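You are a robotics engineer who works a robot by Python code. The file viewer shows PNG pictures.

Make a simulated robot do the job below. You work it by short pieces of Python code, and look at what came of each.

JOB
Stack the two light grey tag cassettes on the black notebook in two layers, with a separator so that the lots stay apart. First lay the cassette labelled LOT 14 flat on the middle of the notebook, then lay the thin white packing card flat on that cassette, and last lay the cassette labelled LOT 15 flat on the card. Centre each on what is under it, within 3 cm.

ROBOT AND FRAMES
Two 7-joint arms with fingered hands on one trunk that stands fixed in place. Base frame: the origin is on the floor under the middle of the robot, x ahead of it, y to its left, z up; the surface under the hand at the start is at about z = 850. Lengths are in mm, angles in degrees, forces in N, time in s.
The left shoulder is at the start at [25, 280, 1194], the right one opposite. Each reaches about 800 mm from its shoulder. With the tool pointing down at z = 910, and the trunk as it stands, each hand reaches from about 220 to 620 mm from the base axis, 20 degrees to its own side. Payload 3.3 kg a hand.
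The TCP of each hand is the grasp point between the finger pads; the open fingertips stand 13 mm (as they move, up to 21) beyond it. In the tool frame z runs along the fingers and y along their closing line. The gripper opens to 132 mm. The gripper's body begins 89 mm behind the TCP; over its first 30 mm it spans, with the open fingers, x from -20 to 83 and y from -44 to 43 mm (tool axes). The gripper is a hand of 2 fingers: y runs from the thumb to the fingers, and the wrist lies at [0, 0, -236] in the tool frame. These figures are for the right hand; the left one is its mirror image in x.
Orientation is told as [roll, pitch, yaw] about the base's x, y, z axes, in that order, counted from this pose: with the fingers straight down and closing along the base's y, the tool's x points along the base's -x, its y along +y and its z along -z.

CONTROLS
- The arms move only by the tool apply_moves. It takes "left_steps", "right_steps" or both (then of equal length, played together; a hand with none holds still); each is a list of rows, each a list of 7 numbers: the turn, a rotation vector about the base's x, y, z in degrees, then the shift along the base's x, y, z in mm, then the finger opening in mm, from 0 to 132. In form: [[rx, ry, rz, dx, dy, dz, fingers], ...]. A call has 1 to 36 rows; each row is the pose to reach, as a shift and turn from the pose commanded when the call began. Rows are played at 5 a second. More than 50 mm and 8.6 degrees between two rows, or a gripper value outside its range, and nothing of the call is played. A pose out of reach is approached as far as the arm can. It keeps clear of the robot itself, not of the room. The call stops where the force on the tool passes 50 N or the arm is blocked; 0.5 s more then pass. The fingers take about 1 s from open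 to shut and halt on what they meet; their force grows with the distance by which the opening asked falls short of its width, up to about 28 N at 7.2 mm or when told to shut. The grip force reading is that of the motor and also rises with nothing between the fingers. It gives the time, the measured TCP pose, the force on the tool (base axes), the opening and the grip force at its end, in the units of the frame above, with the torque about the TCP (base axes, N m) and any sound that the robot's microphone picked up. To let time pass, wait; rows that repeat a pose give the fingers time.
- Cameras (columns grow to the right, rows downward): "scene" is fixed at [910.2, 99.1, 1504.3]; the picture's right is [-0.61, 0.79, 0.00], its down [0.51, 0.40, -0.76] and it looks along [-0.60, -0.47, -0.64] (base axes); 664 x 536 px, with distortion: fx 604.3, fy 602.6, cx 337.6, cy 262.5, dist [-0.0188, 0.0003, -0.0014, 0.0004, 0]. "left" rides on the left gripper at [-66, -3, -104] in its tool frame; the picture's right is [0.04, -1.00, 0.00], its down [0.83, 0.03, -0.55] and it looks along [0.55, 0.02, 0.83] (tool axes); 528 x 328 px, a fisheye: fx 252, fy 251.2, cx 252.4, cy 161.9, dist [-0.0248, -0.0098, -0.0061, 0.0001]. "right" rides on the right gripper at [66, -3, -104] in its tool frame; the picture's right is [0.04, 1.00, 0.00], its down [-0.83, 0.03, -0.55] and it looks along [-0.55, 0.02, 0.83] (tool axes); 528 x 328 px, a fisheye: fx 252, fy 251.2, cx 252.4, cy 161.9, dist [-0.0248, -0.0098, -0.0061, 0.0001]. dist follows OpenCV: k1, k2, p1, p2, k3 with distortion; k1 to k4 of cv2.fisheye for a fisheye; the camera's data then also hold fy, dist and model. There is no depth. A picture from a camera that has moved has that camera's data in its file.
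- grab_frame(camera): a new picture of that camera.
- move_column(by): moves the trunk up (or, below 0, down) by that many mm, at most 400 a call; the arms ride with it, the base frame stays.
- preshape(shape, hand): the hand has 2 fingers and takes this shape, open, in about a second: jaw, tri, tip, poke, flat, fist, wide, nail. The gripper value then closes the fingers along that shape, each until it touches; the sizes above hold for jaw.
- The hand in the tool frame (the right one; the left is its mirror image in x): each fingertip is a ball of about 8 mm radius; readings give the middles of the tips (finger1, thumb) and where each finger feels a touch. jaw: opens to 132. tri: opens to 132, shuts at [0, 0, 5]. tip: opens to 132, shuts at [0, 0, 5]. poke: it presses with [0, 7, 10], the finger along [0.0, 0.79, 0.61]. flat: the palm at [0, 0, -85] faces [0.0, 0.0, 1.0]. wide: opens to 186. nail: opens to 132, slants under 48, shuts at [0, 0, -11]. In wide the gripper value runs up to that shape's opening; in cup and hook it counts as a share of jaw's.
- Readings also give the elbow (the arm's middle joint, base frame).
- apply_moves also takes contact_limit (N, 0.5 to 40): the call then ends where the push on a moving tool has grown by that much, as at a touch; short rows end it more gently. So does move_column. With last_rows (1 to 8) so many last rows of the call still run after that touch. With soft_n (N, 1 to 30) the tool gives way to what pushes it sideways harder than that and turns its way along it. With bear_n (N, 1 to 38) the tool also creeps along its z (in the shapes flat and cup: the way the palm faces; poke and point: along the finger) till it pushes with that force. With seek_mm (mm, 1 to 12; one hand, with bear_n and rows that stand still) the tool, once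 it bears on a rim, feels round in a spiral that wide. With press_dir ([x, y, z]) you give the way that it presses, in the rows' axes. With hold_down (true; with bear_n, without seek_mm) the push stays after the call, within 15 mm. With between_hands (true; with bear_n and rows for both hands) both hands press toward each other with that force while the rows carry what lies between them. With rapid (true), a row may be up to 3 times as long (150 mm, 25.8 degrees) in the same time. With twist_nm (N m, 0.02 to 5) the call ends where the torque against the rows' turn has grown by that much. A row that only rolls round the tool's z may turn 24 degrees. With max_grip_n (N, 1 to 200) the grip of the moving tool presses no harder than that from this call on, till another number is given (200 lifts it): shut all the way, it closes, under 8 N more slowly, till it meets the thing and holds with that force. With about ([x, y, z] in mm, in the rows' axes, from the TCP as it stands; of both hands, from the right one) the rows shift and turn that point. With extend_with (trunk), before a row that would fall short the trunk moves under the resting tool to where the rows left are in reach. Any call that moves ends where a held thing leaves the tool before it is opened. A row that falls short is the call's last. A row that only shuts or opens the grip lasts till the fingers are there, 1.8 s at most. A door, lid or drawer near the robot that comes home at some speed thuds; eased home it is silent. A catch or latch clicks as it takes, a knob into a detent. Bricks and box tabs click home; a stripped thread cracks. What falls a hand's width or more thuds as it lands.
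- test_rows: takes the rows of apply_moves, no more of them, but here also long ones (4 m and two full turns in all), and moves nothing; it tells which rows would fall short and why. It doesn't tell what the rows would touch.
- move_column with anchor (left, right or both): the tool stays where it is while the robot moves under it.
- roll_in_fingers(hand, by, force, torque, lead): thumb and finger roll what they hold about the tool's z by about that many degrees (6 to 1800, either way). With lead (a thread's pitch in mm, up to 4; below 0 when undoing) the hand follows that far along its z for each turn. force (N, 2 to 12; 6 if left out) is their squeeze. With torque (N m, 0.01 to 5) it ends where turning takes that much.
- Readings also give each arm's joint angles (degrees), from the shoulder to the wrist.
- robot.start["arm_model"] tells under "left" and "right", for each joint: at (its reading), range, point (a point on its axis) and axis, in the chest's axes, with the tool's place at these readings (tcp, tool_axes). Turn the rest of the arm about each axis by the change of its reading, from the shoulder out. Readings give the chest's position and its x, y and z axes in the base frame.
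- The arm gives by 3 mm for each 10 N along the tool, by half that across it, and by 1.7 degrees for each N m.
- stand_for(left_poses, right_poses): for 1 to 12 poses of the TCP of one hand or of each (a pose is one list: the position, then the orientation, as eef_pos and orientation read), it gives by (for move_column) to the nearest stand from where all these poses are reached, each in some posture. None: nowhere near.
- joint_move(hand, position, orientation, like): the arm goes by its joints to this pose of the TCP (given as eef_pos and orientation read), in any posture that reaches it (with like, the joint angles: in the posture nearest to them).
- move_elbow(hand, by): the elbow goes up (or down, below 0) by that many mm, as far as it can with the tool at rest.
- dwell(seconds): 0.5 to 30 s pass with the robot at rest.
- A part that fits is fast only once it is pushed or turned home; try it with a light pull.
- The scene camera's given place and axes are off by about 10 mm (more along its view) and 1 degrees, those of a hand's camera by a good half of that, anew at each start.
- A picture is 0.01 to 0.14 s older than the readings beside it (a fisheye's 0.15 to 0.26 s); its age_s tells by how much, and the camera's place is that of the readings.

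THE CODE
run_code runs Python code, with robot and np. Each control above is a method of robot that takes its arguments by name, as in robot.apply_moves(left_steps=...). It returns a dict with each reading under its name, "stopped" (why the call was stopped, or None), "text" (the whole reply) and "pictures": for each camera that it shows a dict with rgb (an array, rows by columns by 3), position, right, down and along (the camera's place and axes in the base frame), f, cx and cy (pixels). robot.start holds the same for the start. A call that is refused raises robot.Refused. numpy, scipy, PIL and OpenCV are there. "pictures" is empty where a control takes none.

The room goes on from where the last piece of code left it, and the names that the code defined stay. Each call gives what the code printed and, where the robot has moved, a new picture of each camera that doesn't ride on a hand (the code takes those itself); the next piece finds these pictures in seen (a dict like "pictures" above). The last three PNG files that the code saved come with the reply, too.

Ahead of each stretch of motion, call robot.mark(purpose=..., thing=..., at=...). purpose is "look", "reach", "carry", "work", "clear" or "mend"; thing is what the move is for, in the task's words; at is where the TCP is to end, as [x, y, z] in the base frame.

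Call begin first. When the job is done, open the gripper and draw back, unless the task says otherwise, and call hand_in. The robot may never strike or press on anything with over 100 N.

Request:
begin()

```text
The code runs in /workdir/runs/start0.
time: 0.0
left_eef_pos: [346.3, -2.8, 1142.7]
left_orientation: [0.1, 0.0, 0.0]
left_wrist_force: [-0.1, -0.5, -0.2]
left_moment: [0.0, -0.03, 0.01]
left_width: 131.9
left_gripper_force: 0.0
left_shape: jaw
left_fingertips: [[0.1, 73.3, 4.7], [-0.2, -75.7, 5.7]]
left_joint angles: [152.7, -15.9, -123.7, 74.8, -49.3, 69.2, -81.0]
left_elbow: [171.9, 176.5, 1426.1]
right_eef_pos: [389.7, -412.8, 1065.0]
right_orientation: [-0.1, 0.1, 0.0]
right_wrist_force: [0.7, -0.4, 0.9]
right_moment: [-0.01, 0.04, 0.03]
right_width: 131.7
right_gripper_force: 0.0
right_shape: jaw
right_fingertips: [[0.0, 73.7, 4.9], [0.0, -74.3, 5.4]]
right_joint angles: [133.2, -12.6, 112.4, 93.5, 75.6, 39.5, 102.0]
right_elbow: [247.8, -240.6, 1378.4]
trunk travel left (down, up): [-475.0, 286.0]
chest position: [11.4, -1.2, 1193.0]
chest axes: [[0.9996, 0.0002, -0.0294], [-0.0002, 1.0, 0.0014], [0.0294, -0.0014, 0.9996]]
at 0 s; pictures: scene
```

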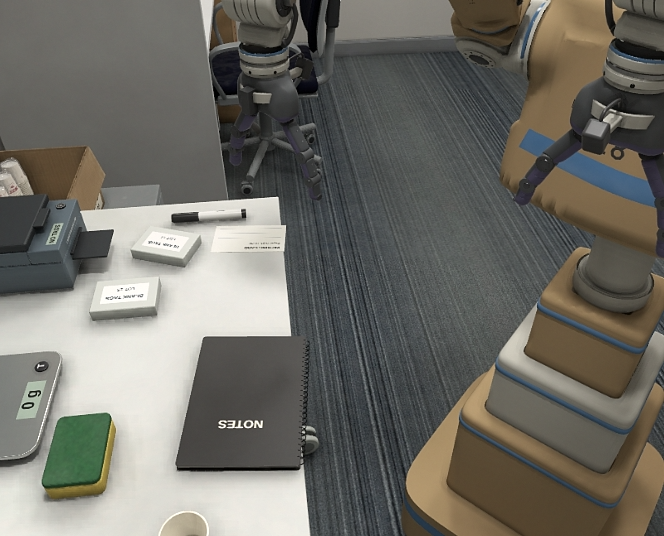

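```python
import numpy as np, cv2
from PIL import Image
print(robot.start.keys())
P=robot.start['pictures']
for k,v in P.items():
    print(k,{a:b for a,b in v.items() if a!='rgb'})
s=P['scene']['rgb']
Image.fromarray(s[180:340,70:310]).resize((1200,800),Image.LANCZOS).save('a.png')
r=robot.grab_frame(camera='right'); l=robot.grab_frame(camera='left')
print(r.keys()); 
R=r['pictures']['right'];L=l['pictures']['left']
print({a:b for a,b in R.items() if a!='rgb'})
print({a:b for a,b in L.items() if a!='rgb'})
Image.fromarray(R['rgb']).resize((1056,656),Image.LANCZOS).save('r.png')
Image.fromarray(L['rgb']).resize((1056,656),Image.LANCZOS).save('l.png')
print(robot.start['arm_model'])
```

```text
dict_keys(['stopped', 'text', 'time', 'left_eef_pos', 'left_orientation', 'left_wrist_force', 'left_moment', 'left_width', 'left_gripper_force', 'left_shape', 'left_fingertips', 'left_joint angles', 'left_elbow', 'right_eef_pos', 'right_orientation', 'right_wrist_force', 'right_moment', 'right_width', 'right_gripper_force', 'right_shape', 'right_fingertips', 'right_joint angles', 'right_elbow', 'trunk travel left (down, up)', 'chest position', 'chest axes', 'pictures', 'arm_model'])
scene {'position': array([ 910.2,   99.1, 1504.3]), 'right': array([-0.6133,  0.7898,  0.    ]), 'down': array([ 0.509 ,  0.3953, -0.7646]), 'along': array([-0.6039, -0.4689, -0.6445]), 'f': 604.3, 'cx': 337.6, 'cy': 262.5, 'fy': 602.6, 'dist': array([-0.0188,  0.0003, -0.0014,  0.0004,  0.    ]), 'model': 'radial', 'age_s': 0.048}
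right {'position': array([ 323.4, -414.5, 1169.4]), 'right': array([-0.0429,  0.999 ,  0.0017]), 'down': array([0.8331, 0.0348, 0.5522]), 'along': array([ 0.5516,  0.0252, -0.8338]), 'f': 252.0, 'cx': 252.4, 'cy': 161.9, 'fy': 251.2, 'dist': array([-0.0248, -0.0098, -0.0061,  0.0001]), 'model': 'fisheye', 'age_s': 0.197}
left {'position': array([ 412.6,   -6.1, 1248.1]), 'right': array([-4.110e-02, -9.992e-01, -4.000e-04]), 'down': array([-0.8311,  0.034 ,  0.555 ]), 'along': array([-0.5545,  0.0231, -0.8319]), 'f': 252.0, 'cx': 252.4, 'cy': 161.9, 'fy': 251.2, 'dist': array([-0.0248, -0.0098, -0.0061,  0.0001]), 'model': 'fisheye', 'age_s': 0.186}
dict_keys(['stopped', 'text', 'taken', 'pictures'])
{'position': array([ 323.4, -414.5, 1169.4]), 'right': array([-0.0429,  0.999 ,  0.0017]), 'down': array([0.8331, 0.0348, 0.5522]), 'along': array([ 0.5516,  0.0252, -0.8338]), 'f': 252.0, 'cx': 252.4, 'cy': 161.9, 'fy': 251.2, 'dist': array([-0.0248, -0.0098, -0.0061,  0.0001]), 'model': 'fisheye', 'age_s': 0.197}
{'position': array([ 412.6,   -6.1, 1248.1]), 'right': array([-4.110e-02, -9.992e-01, -4.000e-04]), 'down': array([-0.8311,  0.034 ,  0.555 ]), 'along': array([-0.5545,  0.0231, -0.8319]), 'f': 252.0, 'cx': 252.4, 'cy': 161.9, 'fy': 251.2, 'dist': array([-0.0248, -0.0098, -0.0061,  0.0001]), 'model': 'fisheye', 'age_s': 0.186}
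{'left': {'at': [152.69, -15.93, -123.7, 74.82, -49.26, 69.19, -80.99], 'range': [[-66.0, 170.0], [-23.0, 147.0], [-147.0, 147.0], [2.0, 144.0], [-84.0, 84.0], [-115.0, 115.0], [-172.0, 172.0]], 'point': [[15.8, 215.9, 0.6], [15.8, 281.9, 0.5], [54.1, 258.0, 75.3], [154.4, 179.7, 237.0], [260.7, 10.9, 221.2], [326.8, 0.5, 198.2], [328.6, 0.4, 143.2]], 'axis': [[0.0, -1.0, 0.0014], [-0.8902, 0.0007, 0.4556], [-0.4381, 0.2733, -0.8563], [0.81, 0.5331, -0.2442], [-0.3208, 0.0542, -0.9456], [0.1567, 0.9876, 0.0034], [-0.032, 0.0016, 0.9995]], 'slides': [False, False, False, False, False, False, False], 'tcp': [334.4, 0.1, -38.1], 'tool_axes': [[-0.9995, 0.0002, -0.032], [0.0002, 1.0, -0.0016], [0.032, -0.0016, -0.9995]]}, 'right': {'at': [133.17, -12.59, 112.38, 93.55, 75.56, 39.5, 102.02], 'range': [[-66.0, 170.0], [-23.0, 147.0], [-147.0, 147.0], [2.0, 144.0], [-84.0, 84.0], [-115.0, 115.0], [-172.0, 172.0]], 'point': [[15.8, -212.5, 1.2], [15.8, -278.5, 1.3], [77.8, -259.4, 59.8], [233.9, -240.3, 192.5], [326.6, -416.8, 175.9], [372.4, -407.5, 122.7], [374.2, -407.7, 67.7]], 'axis': [[0.0, -1.0, 0.0014], [0.6867, -0.0011, -0.7269], [0.7094, 0.2189, 0.6699], [0.5747, 0.3705, -0.7297], [0.7333, 0.1626, 0.6601], [-0.2085, 0.978, -0.0093], [0.0328, -0.0025, -0.9995]], 'slides': [False, False, False, False, False, False, False], 'tcp': [380.2, -408.1, -113.5], 'tool_axes': [[-0.9995, -0.0005, -0.0328], [-0.0004, 1.0, -0.0025], [0.0328, -0.0025, -0.9995]]}}
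at 0 s; pictures: a.png, r.png, l.png
```

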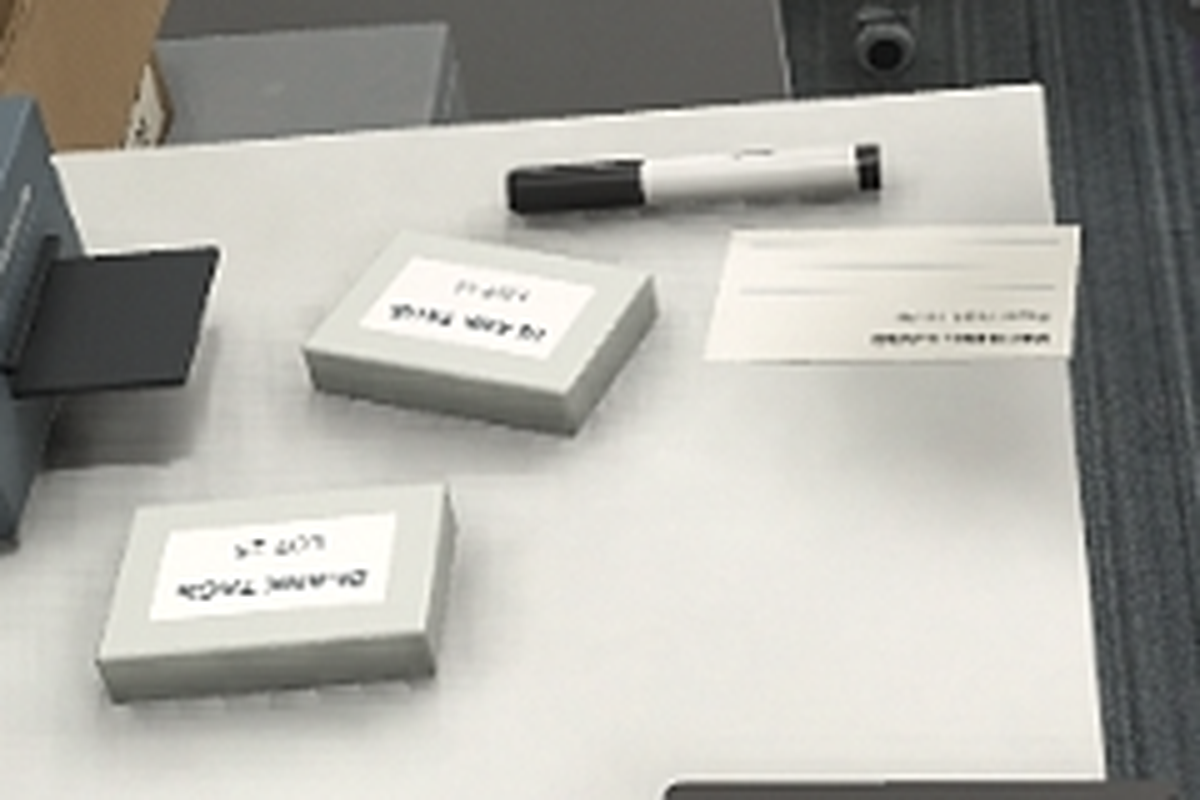

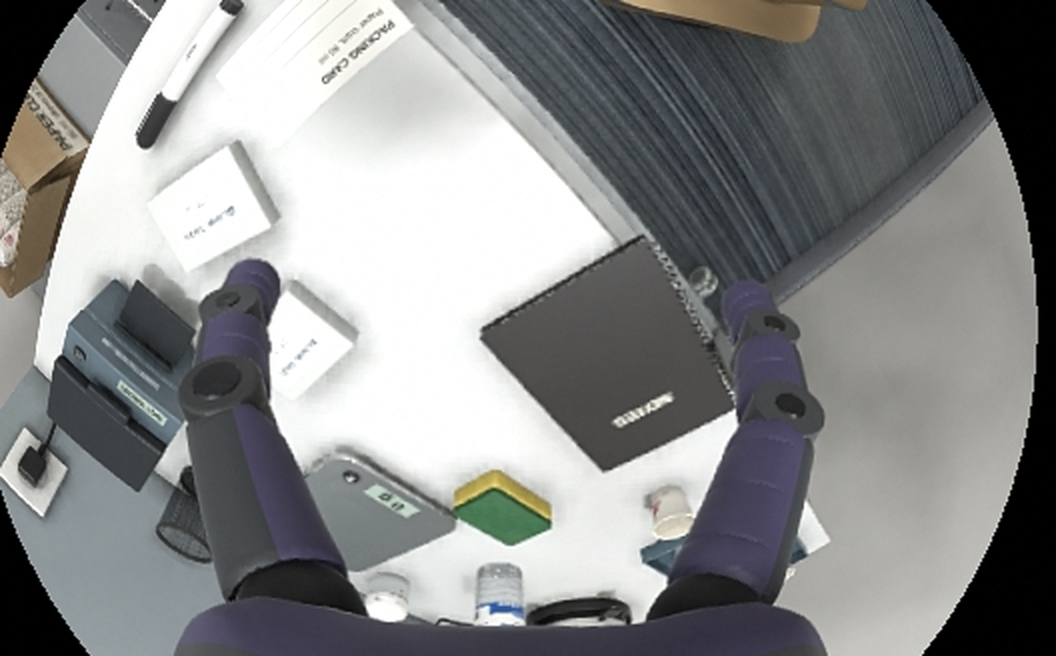

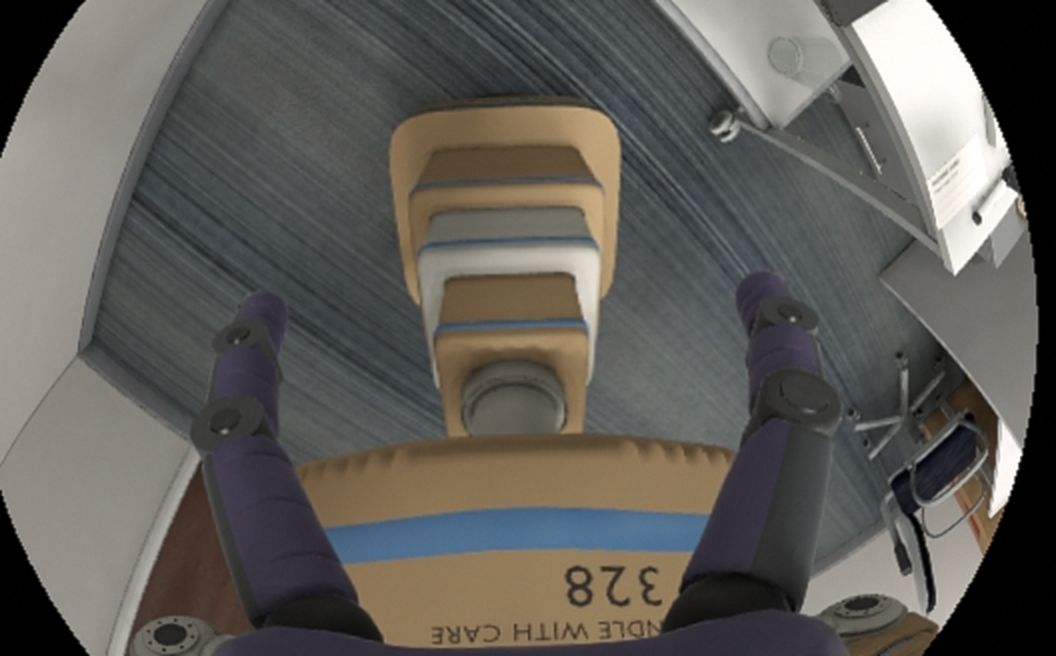

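```python
def ray(c,u,v):
    K=np.array([[c['f'],0,c['cx']],[0,c['fy'],c['cy']],[0,0,1.]])
    p=np.array([[[u,v]]],float)
    if c['model']=='fisheye': n=cv2.fisheye.undistortPoints(p,K,np.array(c['dist'],float))[0,0]
    else: n=cv2.undistortPoints(p,K,np.array(c['dist'],float))[0,0]
    d=n[0]*c['right']+n[1]*c['down']+c['along']
    return d/np.linalg.norm(d)
def onz(c,u,v,z):
    d=ray(c,u,v); return c['position']+d*(z-c['position'][2])/d[2]
def proj(c,X):
    X=np.atleast_2d(np.array(X,float))-c['position']
    Y=np.stack([X@c['right'],X@c['down'],X@c['along']],1)
    K=np.array([[c['f'],0,c['cx']],[0,c['fy'],c['cy']],[0,0,1.]])
    if c['model']=='fisheye':
        rr=np.hypot(Y[:,0],Y[:,1]); th=np.arctan2(rr,Y[:,2]); k=c['dist']
        td=th*(1+k[0]*th**2+k[1]*th**4+k[2]*th**6+k[3]*th**8)
        return np.stack([c['f']*td*Y[:,0]/rr+c['cx'],c['fy']*td*Y[:,1]/rr+c['cy']],1)
    return cv2.projectPoints(Y,np.zeros(3),np.zeros(3),K,np.array(c['dist'],float))[0][:,0]
def tri(obs):
    A=np.zeros((3,3));b=np.zeros(3)
    ds=[]
    for c,u,v in obs:
        d=ray(c,u,v);M=np.eye(3)-np.outer(d,d);A+=M;b+=M@c['position'];ds.append((M,c['position']))
    X=np.linalg.solve(A,b)
    return X,[round(float(np.linalg.norm(M@(X-p))),1) for M,p in ds]
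def crop(img,x0,y0,x1,y1,k,name,rot=False,gam=1):
    a=img[y0:y1,x0:x1].astype(float)
    a=(255*(a/255)**gam).astype(np.uint8)
    im=Image.fromarray(a).resize(((x1-x0)*k,(y1-y0)*k),Image.BICUBIC)
    if rot: im=im.rotate(180)
    im.save(name)
np.set_printoptions(precision=1,suppress=True)
S=P['scene']
ss=[robot.grab_frame(camera='scene')['pictures']['scene']['rgb'].astype(float) for i in range(10)]
Sm=np.mean(ss,0).astype(np.uint8)
rs=[robot.grab_frame(camera='right')['pictures']['right']['rgb'].astype(float) for i in range(10)]
Rm=np.mean(rs,0).astype(np.uint8)
crop(Sm,80,220,210,330,9,'a.png',rot=True,gam=2)
crop(Rm,60,0,220,210,5,'b.png',gam=3)
crop(Sm,160,320,340,490,6,'c.png')
```

```text
at 0 s; pictures: a.png, b.png, c.png
```

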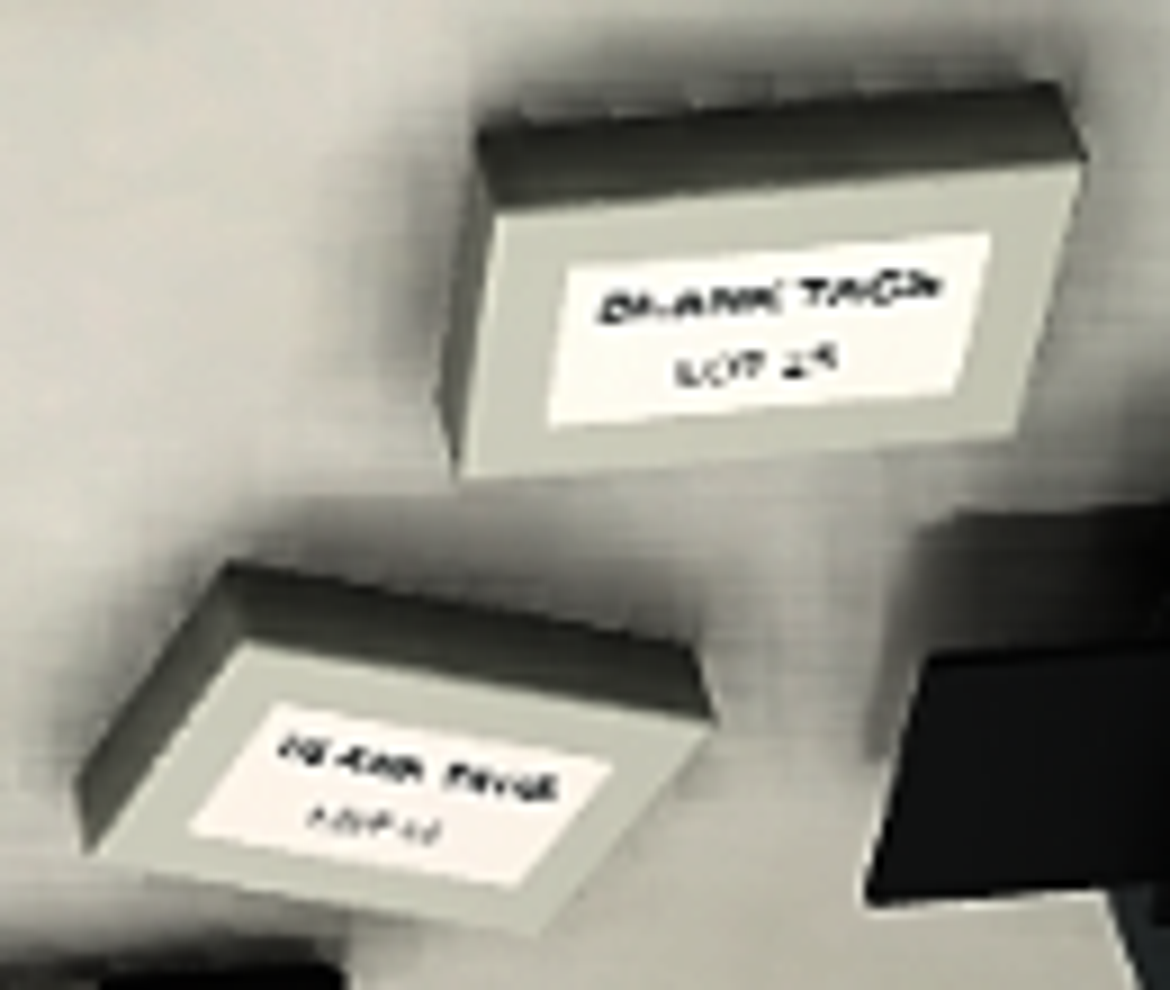

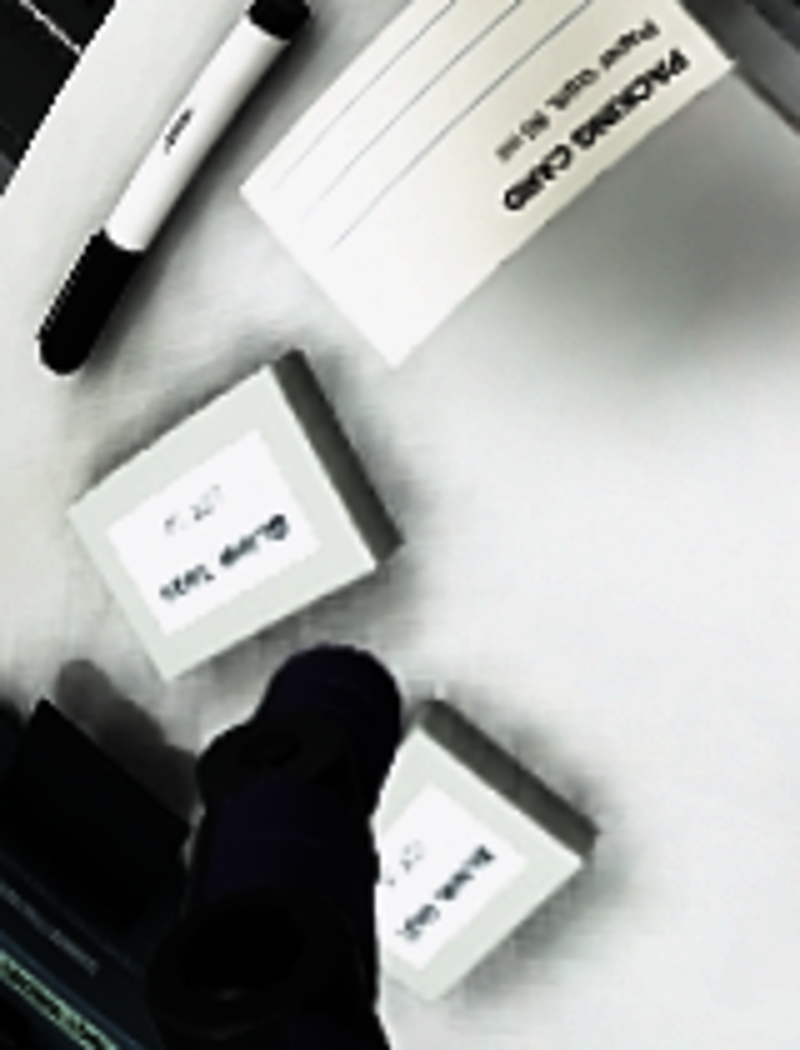

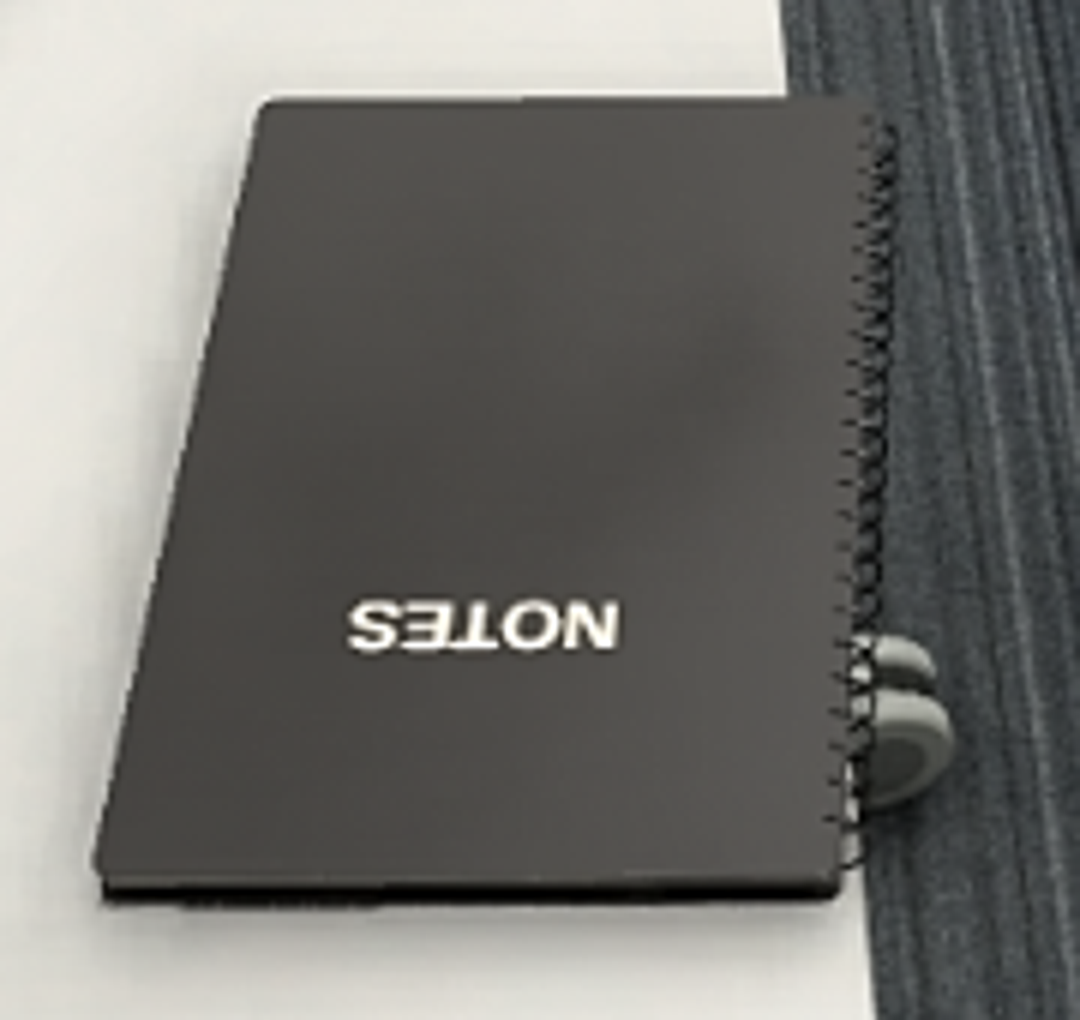

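```python
def px(X,Y,x0,y0,k): return (x0+(X+.5)/k-.5,y0+(Y+.5)/k-.5)
sa=lambda X,Y: px(1169-X,989-Y,80,220,9)
rb=lambda X,Y: px(X,Y,60,0,5)
s0=lambda X,Y: px(X,Y,70,180,5)
sc=lambda X,Y: px(X,Y,160,320,6)
r2=lambda X,Y: px(X,Y,0,0,2)
pairs={'A':[(sa(243,641),rb(377,567)),(sa(712,722),rb(168,682)),(sa(535,935),rb(68,512)),(sa(92,850),rb(272,363))],
'Abot':[(sa(228,562),rb(402,543)),(sa(75,780),rb(299,350))],
'B':[(sa(497,213),rb(583,860)),(sa(1083,160),rb(430,1000)),(sa(460,478),rb(421,724))],
'card':[(s0(733,229),rb(241,190)),(s0(705,359),rb(395,368)),(s0(1073,358),rb(737,66))],
'nb':[(sc(260,98),r2(481,333)),(sc(880,100),r2(643,236)),(sc(92,875),r2(606,470))]}
for k,v in pairs.items():
    print(k)
    for a,b in v: print('  ',*tri([(S,*a),(R,*b)]))
print('on z')
for nm,pts,z in [('A',[sa(243,641),sa(712,722),sa(535,935),sa(92,850)],868),('B',[sa(497,213),sa(1083,160),sa(1015,435),sa(460,478)],868),('card',[s0(733,229),s0(705,359),s0(1073,358),s0(1081,226)],850),('nb',[sc(260,98),sc(880,100),sc(842,875),sc(92,875)],860),('edge',[s0(1043,85),s0(1105,780),sc(875,1015)],850)]:
    q=np.array([onz(S,*p,z) for p in pts]);print(nm,q,q.mean(0),np.linalg.norm(q-np.roll(q,-1,0),axis=1))
```

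```text
A
   [ 454.6 -580.4  856.8] [3.1, 3.1]
   [ 493.  -670.9  855.3] [3.0, 3.0]
   [ 429.6 -696.9  856.7] [3.0, 3.0]
   [ 391.3 -608.6  853.9] [3.7, 3.7]
Abot
   [ 454.9 -580.4  837.6] [3.2, 3.2]
   [ 391.5 -607.7  837.4] [3.2, 3.2]
B
   [ 557.  -528.   855.5] [3.2, 3.2]
   [ 625.9 -598.8  853. ] [3.0, 3.0]
   [ 508.6 -576.4  855.3] [3.9, 3.9]
card
   [ 339.6 -623.3  838.3] [3.5, 3.5]
   [ 399.4 -574.5  839.5] [3.0, 3.0]
   [ 320.3 -473.2  841.2] [2.7, 2.7]
nb
   [ 548.6 -427.   847.7] [4.7, 4.7]
   [ 456.8 -310.8  848.1] [0.5, 0.5]
   [ 714.7 -297.7  844.9] [3.8, 3.8]
on z
A [[ 462.4 -572.7  868. ]
 [ 500.5 -660.3  868. ]
 [ 437.2 -687.5  868. ]
 [ 402.4 -598.1  868. ]] [ 450.6 -629.6  868. ] [95.5 69.  95.9 65.2]
B [[ 564.  -519.9  868. ]
 [ 632.3 -586.9  868. ]
 [ 584.  -636.4  868. ]
 [ 516.4 -568.3  868. ]] [ 574.2 -577.9  868. ] [95.6 69.2 96.  67.9]
card [[ 349.6 -615.   850. ]
 [ 407.7 -567.5  850. ]
 [ 329.6 -467.9  850. ]
 [ 270.7 -516.5  850. ]] [ 339.4 -541.7  850. ] [ 75.  126.6  76.3 126.2]
nb [[ 556.7 -422.2  860. ]
 [ 465.3 -303.7  860. ]
 [ 629.4 -175.4  860. ]
 [ 720.7 -292.3  860. ]] [ 593.1 -298.4  860. ] [149.6 208.3 148.3 209.2]
edge [[ 211.1 -588.9  850. ]
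 [ 471.5 -328.9  850. ]
 [ 644.3 -154.9  850. ]] [ 442.3 -357.6  850. ] [367.9 245.2 613.2]
at 0 s; pictures: none, as the robot has not moved
```

```python
from scipy.spatial.transform import Rotation as Rot, Slerp
R0=np.diag([-1.,1,-1])
def Rof(o): return Rot.from_euler('xyz',o,degrees=True).as_matrix()@R0
def oof(M): return Rot.from_matrix(M@R0.T).as_euler('xyz',degrees=True)
def Rz(a): return Rot.from_euler('z',a,degrees=True).as_matrix()
def Ry(a): return Rot.from_euler('y',a,degrees=True).as_matrix()
def Rx(a): return Rot.from_euler('x',a,degrees=True).as_matrix()
def lean(yaw,t): return Rz(yaw)@Ry(-t)@R0     # fingers lean toward heading 'yaw'
def side(head,t,up=False):  # fingers toward heading, t deg below level, closing line upright
    M=Rz(head+90)@Rx(-(90-t))@R0
    return M@Rz(180) if up else M
print(lean(-52,25),side(-52,0),sep='\n')
# right camera only
for z in (838,850):
  for nm,pts,dz in [('A',[rb(377,567),rb(168,682),rb(68,512),rb(272,363)],18),('card',[rb(241,190),rb(395,368),rb(737,66)],0),('nb',[r2(481,333),r2(643,236),r2(737,408),r2(606,470)],9)]:
    q=np.array([onz(R,*p,z+dz) for p in pts]);print(z,nm,q.mean(0),np.linalg.norm(q-np.roll(q,-1,0),axis=1))
st=robot.start
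def row(p0,M0,p,M,g): return list(Rot.from_matrix(M@M0.T).as_rotvec(degrees=True))+list(np.array(p,float)-p0)+[g]
p0=np.array(st['right_eef_pos']);M0=Rof(st['right_orientation'])
for t in (0,15,25,35):
  for nm,p,M in [('A',[445,-635,860],lean(-66,t)),('B',[570,-583,860],lean(-44,t)),('N',[590,-302,870],lean(-52,t))]:
    r=robot.test_rows(right_steps=[row(p0,M0,p,M,90)])
    print(t,nm,r['text'])
print(r.keys())
```

```text
[[-0.6  0.8  0.3]
 [ 0.7  0.6 -0.3]
 [-0.4  0.  -0.9]]
[[-0.8 -0.   0.6]
 [-0.6  0.  -0.8]
 [ 0.  -1.  -0. ]]
838 A [ 440.4 -635.3  856. ] [96.6 67.9 98.5 69. ]
838 card [ 351.6 -554.5  838. ] [ 76.5 128.3 149.5]
838 nb [ 583.8 -302.   847. ] [143.7 212.3 144.7 206.9]
850 A [ 435.9 -626.8  868. ] [92.9 65.3 94.7 66.4]
850 card [ 350.6 -549.4  850. ] [ 73.7 123.7 144. ]
850 nb [ 574.1 -306.2  859. ] [138.4 204.4 139.3 199.2]
0 A right hand would fall short: row 1 (row 1: joint 3 at its end (1 is at the shoulder); short by 34.0 mm and 7.0 degrees; another posture of the arm reaches the last pose; with extend_with the robot looks for a place from which the rows are in reach)
right fingertips at the last pose, as now bent (base frame): [[512.0, -602.0, 857.0], [376.0, -662.0, 857.0]]
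0 B right hand would fall short: row 1 (row 1: joint 3 at its end (1 is at the shoulder); short by 128.0 mm and 18.0 degrees; no clear posture reaches the last pose from here; it does with the tool turned by [-21.0, -22.0, 0.0] degrees about the base axes; with extend_with the robot looks for a place from which the rows are in reach)
right fingertips at the last pose, as now bent (base frame): [[620.0, -527.0, 857.0], [518.0, -634.0, 857.0]]
0 N right hand would fall short: row 1 (row 1: joint 3, 7 at its end (1 is at the shoulder); short by 69.0 mm and 11.0 degrees; the last pose is in reach with the trunk moved by -50.0 mm; with extend_with the robot looks for a place from which the rows are in reach)
right fingertips at the last pose, as now bent (base frame): [[647.0, -254.0, 867.0], [531.0, -345.0, 867.0]]
15 A every row is in reach
right fingertips at the last pose, as now bent (base frame): [[512.0, -603.0, 857.0], [377.0, -664.0, 857.0]]
15 B right hand would fall short: row 1 (row 1: joint 3 at its end (1 is at the shoulder); short by 40.0 mm and 6.0 degrees; the last pose is in reach with the trunk moved by -50.0 mm; with extend_with the robot looks for a place from which the rows are in reach)
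right fingertips at the last pose, as now bent (base frame): [[621.0, -528.0, 857.0], [519.0, -634.0, 857.0]]
15 N right hand would fall short: row 1 (row 1: joint 3, 7 at its end (1 is at the shoulder); short by 5.0 mm and 1.0 degrees; another posture of the arm reaches the last pose; with extend_with the robot looks for a place from which the rows are in reach)
right fingertips at the last pose, as now bent (base frame): [[648.0, -255.0, 867.0], [531.0, -346.0, 867.0]]
25 A every row is in reach
right fingertips at the last pose, as now bent (base frame): [[512.0, -604.0, 857.0], [377.0, -664.0, 857.0]]
25 B every row is in reach
right fingertips at the last pose, as now bent (base frame): [[622.0, -528.0, 857.0], [519.0, -635.0, 857.0]]
25 N right hand would fall short: row 1 (row 1: the arm would meet the robot's body; short by 140.0 mm and 27.0 degrees; another posture of the arm reaches the last pose; with extend_with the robot looks for a place from which the rows are in reach)
right fingertips at the last pose, as now bent (base frame): [[649.0, -255.0, 867.0], [532.0, -347.0, 867.0]]
35 A every row is in reach
right fingertips at the last pose, as now bent (base frame): [[513.0, -605.0, 858.0], [378.0, -665.0, 858.0]]
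35 B every row is in reach
right fingertips at the last pose, as now bent (base frame): [[622.0, -529.0, 858.0], [520.0, -636.0, 858.0]]
35 N right hand would fall short: row 1 (row 1: the arm would meet the robot's body; short by 178.0 mm and 37.0 degrees; another posture of the arm reaches the last pose; with extend_with the robot looks for a place from which the rows are in reach)
right fingertips at the last pose, as now bent (base frame): [[649.0, -256.0, 868.0], [532.0, -347.0, 868.0]]
dict_keys(['stopped', 'text', 'right hand would fall short', 'right fingertips at the last pose, as now bent (base frame)', 'pictures'])
at 0 s; pictures: scene
```

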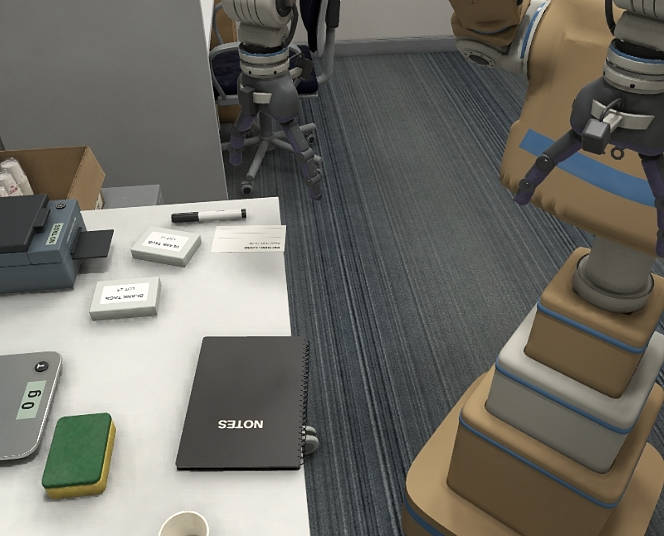

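```python
from scipy.optimize import least_squares
AM=st['arm_model']['right']
q0=np.array(AM['at']);rng=np.array(AM['range']);pt=np.array(AM['point']);ax=np.array(AM['axis']);ax/=np.linalg.norm(ax,axis=1)[:,None]
CP=np.array(st['chest position']);CA=np.array(st['chest axes']).T
def rod(a,t):
    K=np.array([[0,-a[2],a[1]],[a[2],0,-a[0]],[-a[1],a[0],0]]);return np.eye(3)+np.sin(t)*K+(1-np.cos(t))*K@K
def fk(q,dz=0):
    M=np.eye(3);t=np.zeros(3);pts=[]
    for i in range(7):
        pts.append(M@pt[i]+t)
        Ri=rod(ax[i],np.radians(q[i]-q0[i])); t=t+M@(pt[i]-Ri@pt[i]); M=M@Ri
    p=M@np.array(AM['tcp'])+t; T=M@np.array(AM['tool_axes']).T
    o=CP+[0,0,dz]
    return CA@p+o,CA@T,np.array(pts)@CA.T+o
print(fk(q0))
def ik(p,M,qs,dz=0,w=0.02):
    def f(q):
        a,b,_=fk(q,dz); return np.r_[a-p,3*Rot.from_matrix(b@M.T).as_rotvec(degrees=True),w*(q-qs)]
    r=least_squares(f,np.clip(qs,rng[:,0]+3.1,rng[:,1]-3.1),bounds=(rng[:,0]+3,rng[:,1]-3),max_nfev=60)
    return r.x,np.linalg.norm(r.fun[:6])
def sols(p,M,dz=0,n=25):
    rs=np.random.RandomState(0);out=[]
    for i in range(n):
        q,e=ik(np.array(p,float),M,rs.uniform(rng[:,0],rng[:,1]),dz)
        if e<2 and all(np.abs(q-o).max()>25 for o in out): out.append(q)
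    return sorted(out,key=lambda q:q[2])
import time;t0=time.time()
for nm,p,M in [('A',[442,-635,855],lean(-66,20)),('N',[587,-302,865],lean(-52,20)),('Nlong',[587,-302,865],Rz(38)@Ry(-20)@R0),('B',[570,-583,855],lean(-44,25)),('card',[285,-475,841],side(-52,0)),('cardup',[285,-475,841],side(-52,0,True)),('put',[552,-258,868],side(-52,0)),('putup',[552,-258,868],side(-52,0,True))]:
    print(nm)
    for q in sols(p,M,n=14): print('   ',q,'elbow',fk(q)[2][3])
print(time.time()-t0)
```

```text
(array([ 388.2, -409.1, 1067.8]), array([[-1., -0.,  0.],
       [-0.,  1., -0.],
       [-0., -0., -1.]]), array([[  27.3, -213.7, 1193.4],
       [  27.3, -279.7, 1193.4],
       [  91. , -260.7, 1250.1],
       [ 250.9, -241.7, 1378.2],
       [ 343.1, -418.2, 1358.6],
       [ 387.3, -408.8, 1304.1],
       [ 387.5, -408.9, 1249.1]]))
A
    [  97.7   56.3 -119.4   57.6  -63.9   -3.1   69.9] elbow [ 209.9 -508.2 1199.3]
    [ 66.1  55.6 -47.3  46.9 -80.3 -39.9  44.9] elbow [ 199.7 -508.2 1132.8]
    [ 50.9  46.3   0.1  46.3 -81.  -72.3  25.3] elbow [ 198.6 -490.1 1084. ]
    [ 34.6  29.3  19.2  71.2   5.3 -96.3 -60.1] elbow [ 186.1 -430.   999.1]
    [ 36.1  30.   26.7  68.9 -28.1 -96.  -34.3] elbow [ 187.6 -436.2 1005.3]
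    [  74.9   12.5   69.4   50.1   76.1  -24.6 -165.9] elbow [ 297.1 -368.6 1123.5]
    [ 92.3  11.9 107.2  61.6  55.1   5.5 169. ] elbow [ 306.8 -365.9 1189.2]
    [109.7  21.5 144.   70.5  16.6  20.8 136.7] elbow [ 285.9 -402.1 1254.5]
N
    [ 70.3   7.3 -24.   30.5 -62.5 -80.7  29.9] elbow [ 307.3 -305.5 1112.6]
    [ 54.8   3.6 -21.6  54.7  12.  -96.6 -37.7] elbow [ 276.6 -287.6 1040.5]
    [ 55.8   4.8 -15.   53.7 -19.1 -96.3 -12.7] elbow [ 279.3 -296.5 1045.9]
    [  87.8   -7.1  104.2   10.2   68.6   27.9 -137.7] elbow [ 318.6 -270.9 1167.9]
    [  96.   -18.5  125.2   44.6   45.9   32.3 -169. ] elbow [ 311.2 -209.3 1199.6]
Nlong
    [  96.7   25.5 -122.    51.   -47.3   24.    -1.1] elbow [ 300.6 -383.5 1203.4]
    [ 81.5  21.7 -64.9  26.7 -74.5 -11.  -39.7] elbow [ 305.2 -363.4 1156.9]
    [ 76.6  20.2 -38.5  22.9 -76.1 -33.2 -52. ] elbow [ 302.9 -363.8 1143.1]
    [ 61.2  -3.5  14.2  45.8  56.9 -89.7 169. ] elbow [ 292.5 -268.9 1070.3]
    [ 57.    5.3  25.5  47.7 -53.6 -91.1 -95.3] elbow [ 279.8 -318.5 1050.9]
    [ 80.4  -4.7  57.9  24.3  75.4 -48.2 136.1] elbow [ 316.9 -279.4 1152.2]
    [100.9   0.8 144.   48.3  52.7  21.   83.7] elbow [ 318.  -300.2 1218.6]
B
    [  88.2   28.9 -133.    20.   -49.1   20.8   54. ] elbow [ 290.7 -402.3 1159. ]
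    [ 60.6  33.8  -8.8  33.1 -38.4 -66.  -27.4] elbow [ 251.5 -437.8 1092. ]
    [ 53.7  27.6   5.1  43.1 -13.8 -75.2 -54.7] elbow [ 247.5 -416.7 1058.1]
    [  78.7   19.8   38.9    5.    49.1  -38.  -127.6] elbow [ 293.5 -395.1 1155.6]
    [ 87.2  20.3 117.9  20.8  49.1  20.2 169. ] elbow [ 290.  -404.1 1160.4]
    [ 95.9  18.2 144.   40.2  25.2  27.6 137.3] elbow [ 299.7 -386.3 1191.4]
card
    [ -24.8    5.5  -18.8  103.9   72.4    7.4 -169. ] elbow [ -77.5 -298.4  920.9]
cardup
    [-26.4   0.5 -12.5 105.   64.7  10.2   8.7] elbow [ -84.4 -276.   923. ]
    [-27.2 -20.   12.  108.4  32.7  18.1  -1.8] elbow [ -80.7 -185.6  938.3]
put
    [  59.3   -6.2 -104.2   38.1  -28.  -103.8  -29.8] elbow [ 266.  -221.2 1034.8]
putup
    [  57.5   -4.8 -119.    39.3   24.5 -104.2  107.4] elbow [ 258.6 -230.5 1021.2]
    [  59.3   -4.1 -107.5   42.   -14.8 -104.9  139.2] elbow [ 266.8 -231.7 1032.4]
16.838955402374268
at 0 s; pictures: none, as the robot has not moved
```

```python
def lf(h,t): return lean(h,t)@Rz(180)
for t in (20,25,30):
  way=[([415,-560,960],lf(-100,t*.7)),([442,-635,900],lf(-66,t)),([442,-635,852],lf(-66,t)),([442,-635,900],lf(-66,t)),([587,-302,910],lf(-52,t)),([587,-302,862],lf(-52,t)),([587,-302,920],lf(-52,t)),
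     ([335,-545,880],lf(-52,t)),([335,-545,850],lf(-52,t)),([280,-475,842],lf(-52,t)),([300,-500,910],lf(-52,t)),([555,-262,910],lf(-52,t)),([555,-262,868],lf(-52,t)),([555,-262,920],lf(-52,t)),
     ([570,-583,910],lf(-44,t)),([570,-583,852],lf(-44,t)),([570,-583,920],lf(-44,t)),([587,-302,920],lf(-52,t)),([587,-302,882],lf(-52,t))]
  r=robot.test_rows(right_steps=[row(p0,M0,p,M,90) for p,M in way]);print(t,r['text'])
q=q0.copy()
for p,M in way:
    q,e=ik(np.array(p,float),M,q);print(p,q,round(e,1),fk(q)[2][3])
print(robot.stand_for(right_poses=[list(p)+list(oof(M)) for p,M in [way[i] for i in (2,5,9,12,14,15,16,17)]])['text'])
```

```text
20 right hand would fall short: row 8, 9, 10, 11, 12, 13, 14, 15, 16, 18 (row 8: the arm would meet the robot's body; short by 351.0 mm and 0.0 degrees; another posture of the arm reaches the last pose; with extend_with the robot looks for a place from which the rows are in reach)
right fingertips at the last pose, as now bent (base frame): [[529.0, -346.0, 879.0], [645.0, -255.0, 879.0]]
25 right hand would fall short: row 5, 6, 7, 8, 9, 10, 11, 12, 13, 14, 15, 18, 19 (row 5: the arm would meet the robot's body; short by 158.0 mm and 6.0 degrees; another posture of the arm reaches the last pose; with extend_with the robot looks for a place from which the rows are in reach)
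right fingertips at the last pose, as now bent (base frame): [[529.0, -346.0, 879.0], [646.0, -255.0, 879.0]]
30 right hand would fall short: row 5, 6, 7, 8, 12, 13, 14, 15, 18, 19 (row 5: the arm would meet the robot's body; short by 205.0 mm and 8.0 degrees; another posture of the arm reaches the last pose; with extend_with the robot looks for a place from which the rows are in reach)
right fingertips at the last pose, as now bent (base frame): [[529.0, -347.0, 879.0], [646.0, -256.0, 879.0]]
[415, -560, 960] [102.6  -5.   95.9  75.7  68.5  21.5  24. ] 0.0 [ 314.9 -282.3 1246.8]
[442, -635, 900] [88.5 -0.5 92.2 77.8 57.5 -7.8 -8.6] 0.0 [ 318.3 -305.4 1177.1]
[442, -635, 852] [83.1  0.2 96.1 74.4 51.8 -9.9 -4.2] 0.0 [ 314.9 -308.6 1148.3]
[442, -635, 900] [88.6 -0.5 92.4 77.8 57.4 -7.7 -8.7] 0.0 [ 318.3 -305.4 1177.5]
[587, -302, 910] [ 78.9 -20.   32.9  22.7  81.  -27.4  63.7] 5.2 [ 304.6 -194.4 1155.8]
[587, -302, 862] [ 67.9 -20.   20.8  29.8  76.6 -36.2  69.1] 0.0 [ 291.7 -189.5 1106.8]
[587, -302, 920] [ 65.8  -5.5 -37.1  38.   81.  -91.6  85.8] 0.1 [ 296.7 -234.8 1088.6]
[335, -545, 880] [  -0.1   50.6   -9.   122.1   71.4 -112.    94.6] 0.0 [  50.1 -501.8 1004.3]
[335, -545, 850] [  -1.    44.9   -8.8  118.4   73.9 -106.    89.4] 0.0 [  46.1 -482.   983. ]
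[280, -475, 842] [ -14.8   57.1  -21.7  138.1   58.4 -102.4  130.4] 0.0 [   5.7 -518.4 1025.7]
[300, -500, 910] [   4.5   74.1  -38.8  141.    81.  -112.   121.1] 8.8 [  54.4 -554.9 1097.9]
[555, -262, 910] [  57.6    8.5  -54.2   70.3   48.3 -112.   130.6] 0.0 [ 278.3 -299.8 1044.5]
[555, -262, 868] [  52.6    6.1  -51.5   66.2   48.4 -104.3  130.5] 0.0 [ 265.6 -288.6 1024. ]
[555, -262, 920] [  55.5    8.8  -46.7   74.7   30.7 -112.   142.6] 0.0 [ 274.  -304.1 1038.1]
[570, -583, 910] [ 50.2  24.9   6.6  59.4   4.4 -83.9 108.8] 0.0 [ 243.2 -405.4 1041.2]
[570, -583, 852] [ 47.   23.5   7.4  52.9   4.6 -74.4 109.7] 0.0 [ 236.5 -399.1 1027.4]
[570, -583, 920] [ 51.   25.2   6.4  60.1   4.1 -85.4 108.8] 0.0 [ 244.8 -406.6 1044.6]
[587, -302, 920] [  56.1    8.2  -34.9   66.7   17.  -103.9  145.1] 0.0 [ 277.5 -305.3 1044. ]
[587, -302, 882] [ 53.    7.5 -35.1  63.6  17.5 -98.4 146.3] 0.0 [ 269.3 -301.6 1030.5]
by: 0.0
at 0 s; pictures: scene
```

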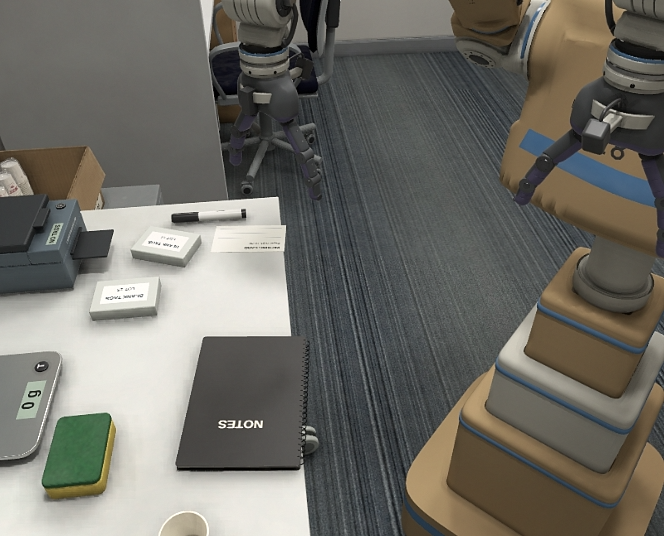

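```python
def route(F,t,tb,hN,tc=None):
  tc=t if tc is None else tc
  a=np.array([np.cos(np.radians(hN)),np.sin(np.radians(hN)),0]);N=np.array([587,-302,0.]);C=N-51*a;Z=np.array([0,0,1.])
  return [([442,-635,920],F(-66,t)),([442,-635,852],F(-66,t)),([442,-635,900],F(-66,t)),(N+910*Z,F(hN,t)),(N+862*Z,F(hN,t)),(N+920*Z,F(hN,t)),
     ([335,-545,880],F(-52,tc)),([335,-545,850],F(-52,tc)),([280,-475,842],F(-52,tc)),([300,-500,910],F(-52,tc)),(C+910*Z,F(hN,tc)),(C+868*Z,F(hN,tc)),(C+920*Z,F(hN,tc)),
     ([570,-583,910],F(-44,tb)),([570,-583,852],F(-44,tb)),([570,-583,920],F(-44,tb)),(N+920*Z,F(hN,tb)),(N+882*Z,F(hN,tb))]
for nm,F in (('in',lean),('out',lf)):
  for hN in (38,-52):
    for t,tb,tc in ((20,28,10),(15,22,0),(10,25,0)):
      way=route(F,t,tb,hN,tc)
      try:
        r=robot.test_rows(right_steps=[row(p0,M0,p,M,90) for p,M in way]);print(nm,hN,t,tb,tc,r['text'].split('\n')[0])
      except Exception as e: print(nm,hN,e)
```

```text
in 38 20 28 10 every row is in reach
in 38 15 22 0 right hand would fall short: row 12, 13 (row 12: joint 3 at its end (1 is at the shoulder); short by 10.0 mm and 0.0 degrees; another posture of the arm reaches the last pose; with extend_with the robot looks for a place from which the rows are in reach)
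in 38 10 25 0 right hand would fall short: row 4, 5, 6, 11, 12, 13 (row 4: joint 3 at its end (1 is at the shoulder); short by 11.0 mm and 3.0 degrees; another posture of the arm reaches the last pose; with extend_with the robot looks for a place from which the rows are in reach)
in -52 20 28 10 right hand would fall short: row 11, 12, 13, 14, 17, 18 (row 11: the arm would meet the robot's body; short by 131.0 mm and 0.0 degrees; another posture of the arm reaches the last pose; with extend_with the robot looks for a place from which the rows are in reach)
in -52 15 22 0 right hand would fall short: row 4, 6, 11, 12, 13, 14, 17, 18 (row 4: joint 3, 7 at its end (1 is at the shoulder); short by 7.0 mm and 0.0 degrees; another posture of the arm reaches the last pose; with extend_with the robot looks for a place from which the rows are in reach)
in -52 10 25 0 right hand would fall short: row 4, 5, 6, 11, 12, 13, 14, 17, 18 (row 4: joint 3, 7 at its end (1 is at the shoulder); short by 36.0 mm and 1.0 degrees; another posture of the arm reaches the last pose; with extend_with the robot looks for a place from which the rows are in reach)
out 38 20 28 10 right hand would fall short: row 4, 5, 6, 7, 11, 12, 13, 14, 15, 16, 17 (row 4: joint 3 at its end (1 is at the shoulder); short by 260.0 mm and 183.0 degrees; another posture of the arm reaches the last pose; with extend_with the robot looks for a place from which the rows are in reach)
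out 38 15 22 0 right hand would fall short: row 4, 5, 6, 7, 11, 12, 13, 14, 17 (row 4: joint 3 at its end (1 is at the shoulder); short by 255.0 mm and 180.0 degrees; another posture of the arm reaches the last pose; with extend_with the robot looks for a place from which the rows are in reach)
out 38 10 25 0 right hand would fall short: row 4, 5, 6, 7, 11, 12, 13, 14, 17 (row 4: joint 3 at its end (1 is at the shoulder); short by 255.0 mm and 180.0 degrees; another posture of the arm reaches the last pose; with extend_with the robot looks for a place from which the rows are in reach)
out -52 20 28 10 right hand would fall short: row 7, 8, 9, 10, 11, 17, 18 (row 7: the arm would meet the robot's body; short by 351.0 mm and 12.0 degrees; another posture of the arm reaches the last pose; with extend_with the robot looks for a place from which the rows are in reach)
out -52 15 22 0 right hand would fall short: row 11, 12, 13, 17 (row 11: joint 3 at its end (1 is at the shoulder); short by 17.0 mm and 0.0 degrees; another posture of the arm reaches the last pose; with extend_with the robot looks for a place from which the rows are in reach)
out -52 10 25 0 right hand would fall short: row 11, 12, 13, 17 (row 11: joint 3 at its end (1 is at the shoulder); short by 17.0 mm and 0.0 degrees; another posture of the arm reaches the last pose; with extend_with the robot looks for a place from which the rows are in reach)
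at 0 s; pictures: scene
```

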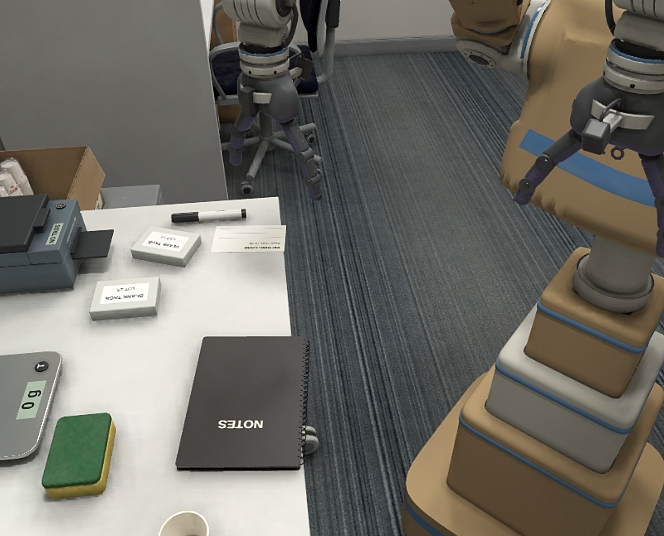

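```python
Z=np.array([0,0,1.])
def hd(h): return np.array([np.cos(np.radians(h)),np.sin(np.radians(h)),0])
cur=dict(p=p0.copy(),M=M0.copy(),g=132.)
def plan(way,v=40,w=7.5,smooth=3,ease=True):
    pts=[(cur['p'],cur['M'],cur['g'])]+[(np.array(p,float),M,float(g)) for p,M,g in way]
    def mix(a,b,s):
        rv=Rot.from_matrix(b[1]@a[1].T).as_rotvec()
        return (a[0]+(b[0]-a[0])*s,Rot.from_rotvec(rv*s).as_matrix()@a[1],a[2]+(b[2]-a[2])*s)
    for k in range(smooth):
        if len(pts)<3: break
        n=[pts[0]]
        for i in range(len(pts)-1):
            if i>0: n.append(mix(pts[i],pts[i+1],.25))
            if i<len(pts)-2: n.append(mix(pts[i],pts[i+1],.75))
        pts=n+[pts[-1]]
    c=[max(np.linalg.norm(b[0]-a[0])/v,np.degrees(Rot.from_matrix(b[1]@a[1].T).magnitude())/w,abs(b[2]-a[2])/30,1e-6) for a,b in zip(pts,pts[1:])]
    cc=np.r_[0,np.cumsum(c)];T=cc[-1]
    n=int(np.ceil(T+(2 if ease else 0)))
    sp=np.ones(n)
    if ease and n>=4: sp[0]=.4;sp[1]=.8;sp[-1]=.3;sp[-2]=min(sp[-2],.65)
    out=[]
    for s in np.cumsum(sp)/sp.sum()*T:
        i=min(np.searchsorted(cc,s,side='right')-1,len(c)-1)
        out.append(mix(pts[i],pts[i+1],min(1,(s-cc[i])/c[i])))
    return out
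def rows_of(poses): return [[float(x) for x in row(cur['p'],cur['M'],p,M,np.clip(g,0,132))] for p,M,g in poses]
def show(r):
    for k in ('stopped','time','right_eef_pos','right_orientation','right_wrist_force','right_moment','right_width','right_gripper_force','right_fingertips','right_joint angles','right_elbow','chest position'): print(k,r.get(k))
    for l in r['text'].split('\n'):
        if any(w in l for w in ('touch','sound','heard','short','feel')): print('>>',l)
def play(poses,test=True,**kw):
    rows=rows_of(poses)
    if test:
        t=robot.test_rows(right_steps=rows)['text']
        if not t.startswith('every row'): print('NOT PLAYED',t);return None
    r=robot.apply_moves(right_steps=rows,**kw)
    if r['stopped'] or 'bear_n' in kw: cur.update(p=np.array(r['right_eef_pos']),M=Rof(r['right_orientation']),g=poses[-1][2])
    else: cur.update(p=poses[-1][0].copy(),M=poses[-1][1].copy(),g=poses[-1][2])
    show(r);return r
def cam(name='right',n=5):
    fs=[robot.grab_frame(camera=name)['pictures'][name] for i in range(n+1)][1:]
    c=dict(fs[-1]);c['rgb']=np.mean([f['rgb'] for f in fs],0).astype(np.uint8);return c
def save(c,name,k=2,gam=1): crop(c['rgb'],0,0,c['rgb'].shape[1],c['rgb'].shape[0],k,name,gam=gam)
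tgt=np.array([441,-635,915.])-15*hd(-66)
robot.mark(purpose='reach',thing='cassette LOT 14',at=list(map(float,tgt)))
r=play(plan([(tgt,lean(-66,20),100)]))
R1=cam();save(R1,'r.png',2,2)
```

```text
stopped None
time 3.7
right_eef_pos [433.6, -618.1, 915.8]
right_orientation [0.0, -20.2, -66.2]
right_wrist_force [-0.1, -0.3, -0.5]
right_moment [0.01, -0.03, -0.01]
right_width 99.7
right_gripper_force 0.0
right_fingertips [[-0.1, 58.2, 4.5], [0.1, -59.2, 5.2]]
right_joint angles [113.5, 9.4, 123.6, 80.3, 37.1, 17.3, 147.4]
right_elbow [291.9, -348.8, 1284.5]
chest position [9.7, -3.3, 1193.8]
at 4 s; pictures: scene, r.png
```

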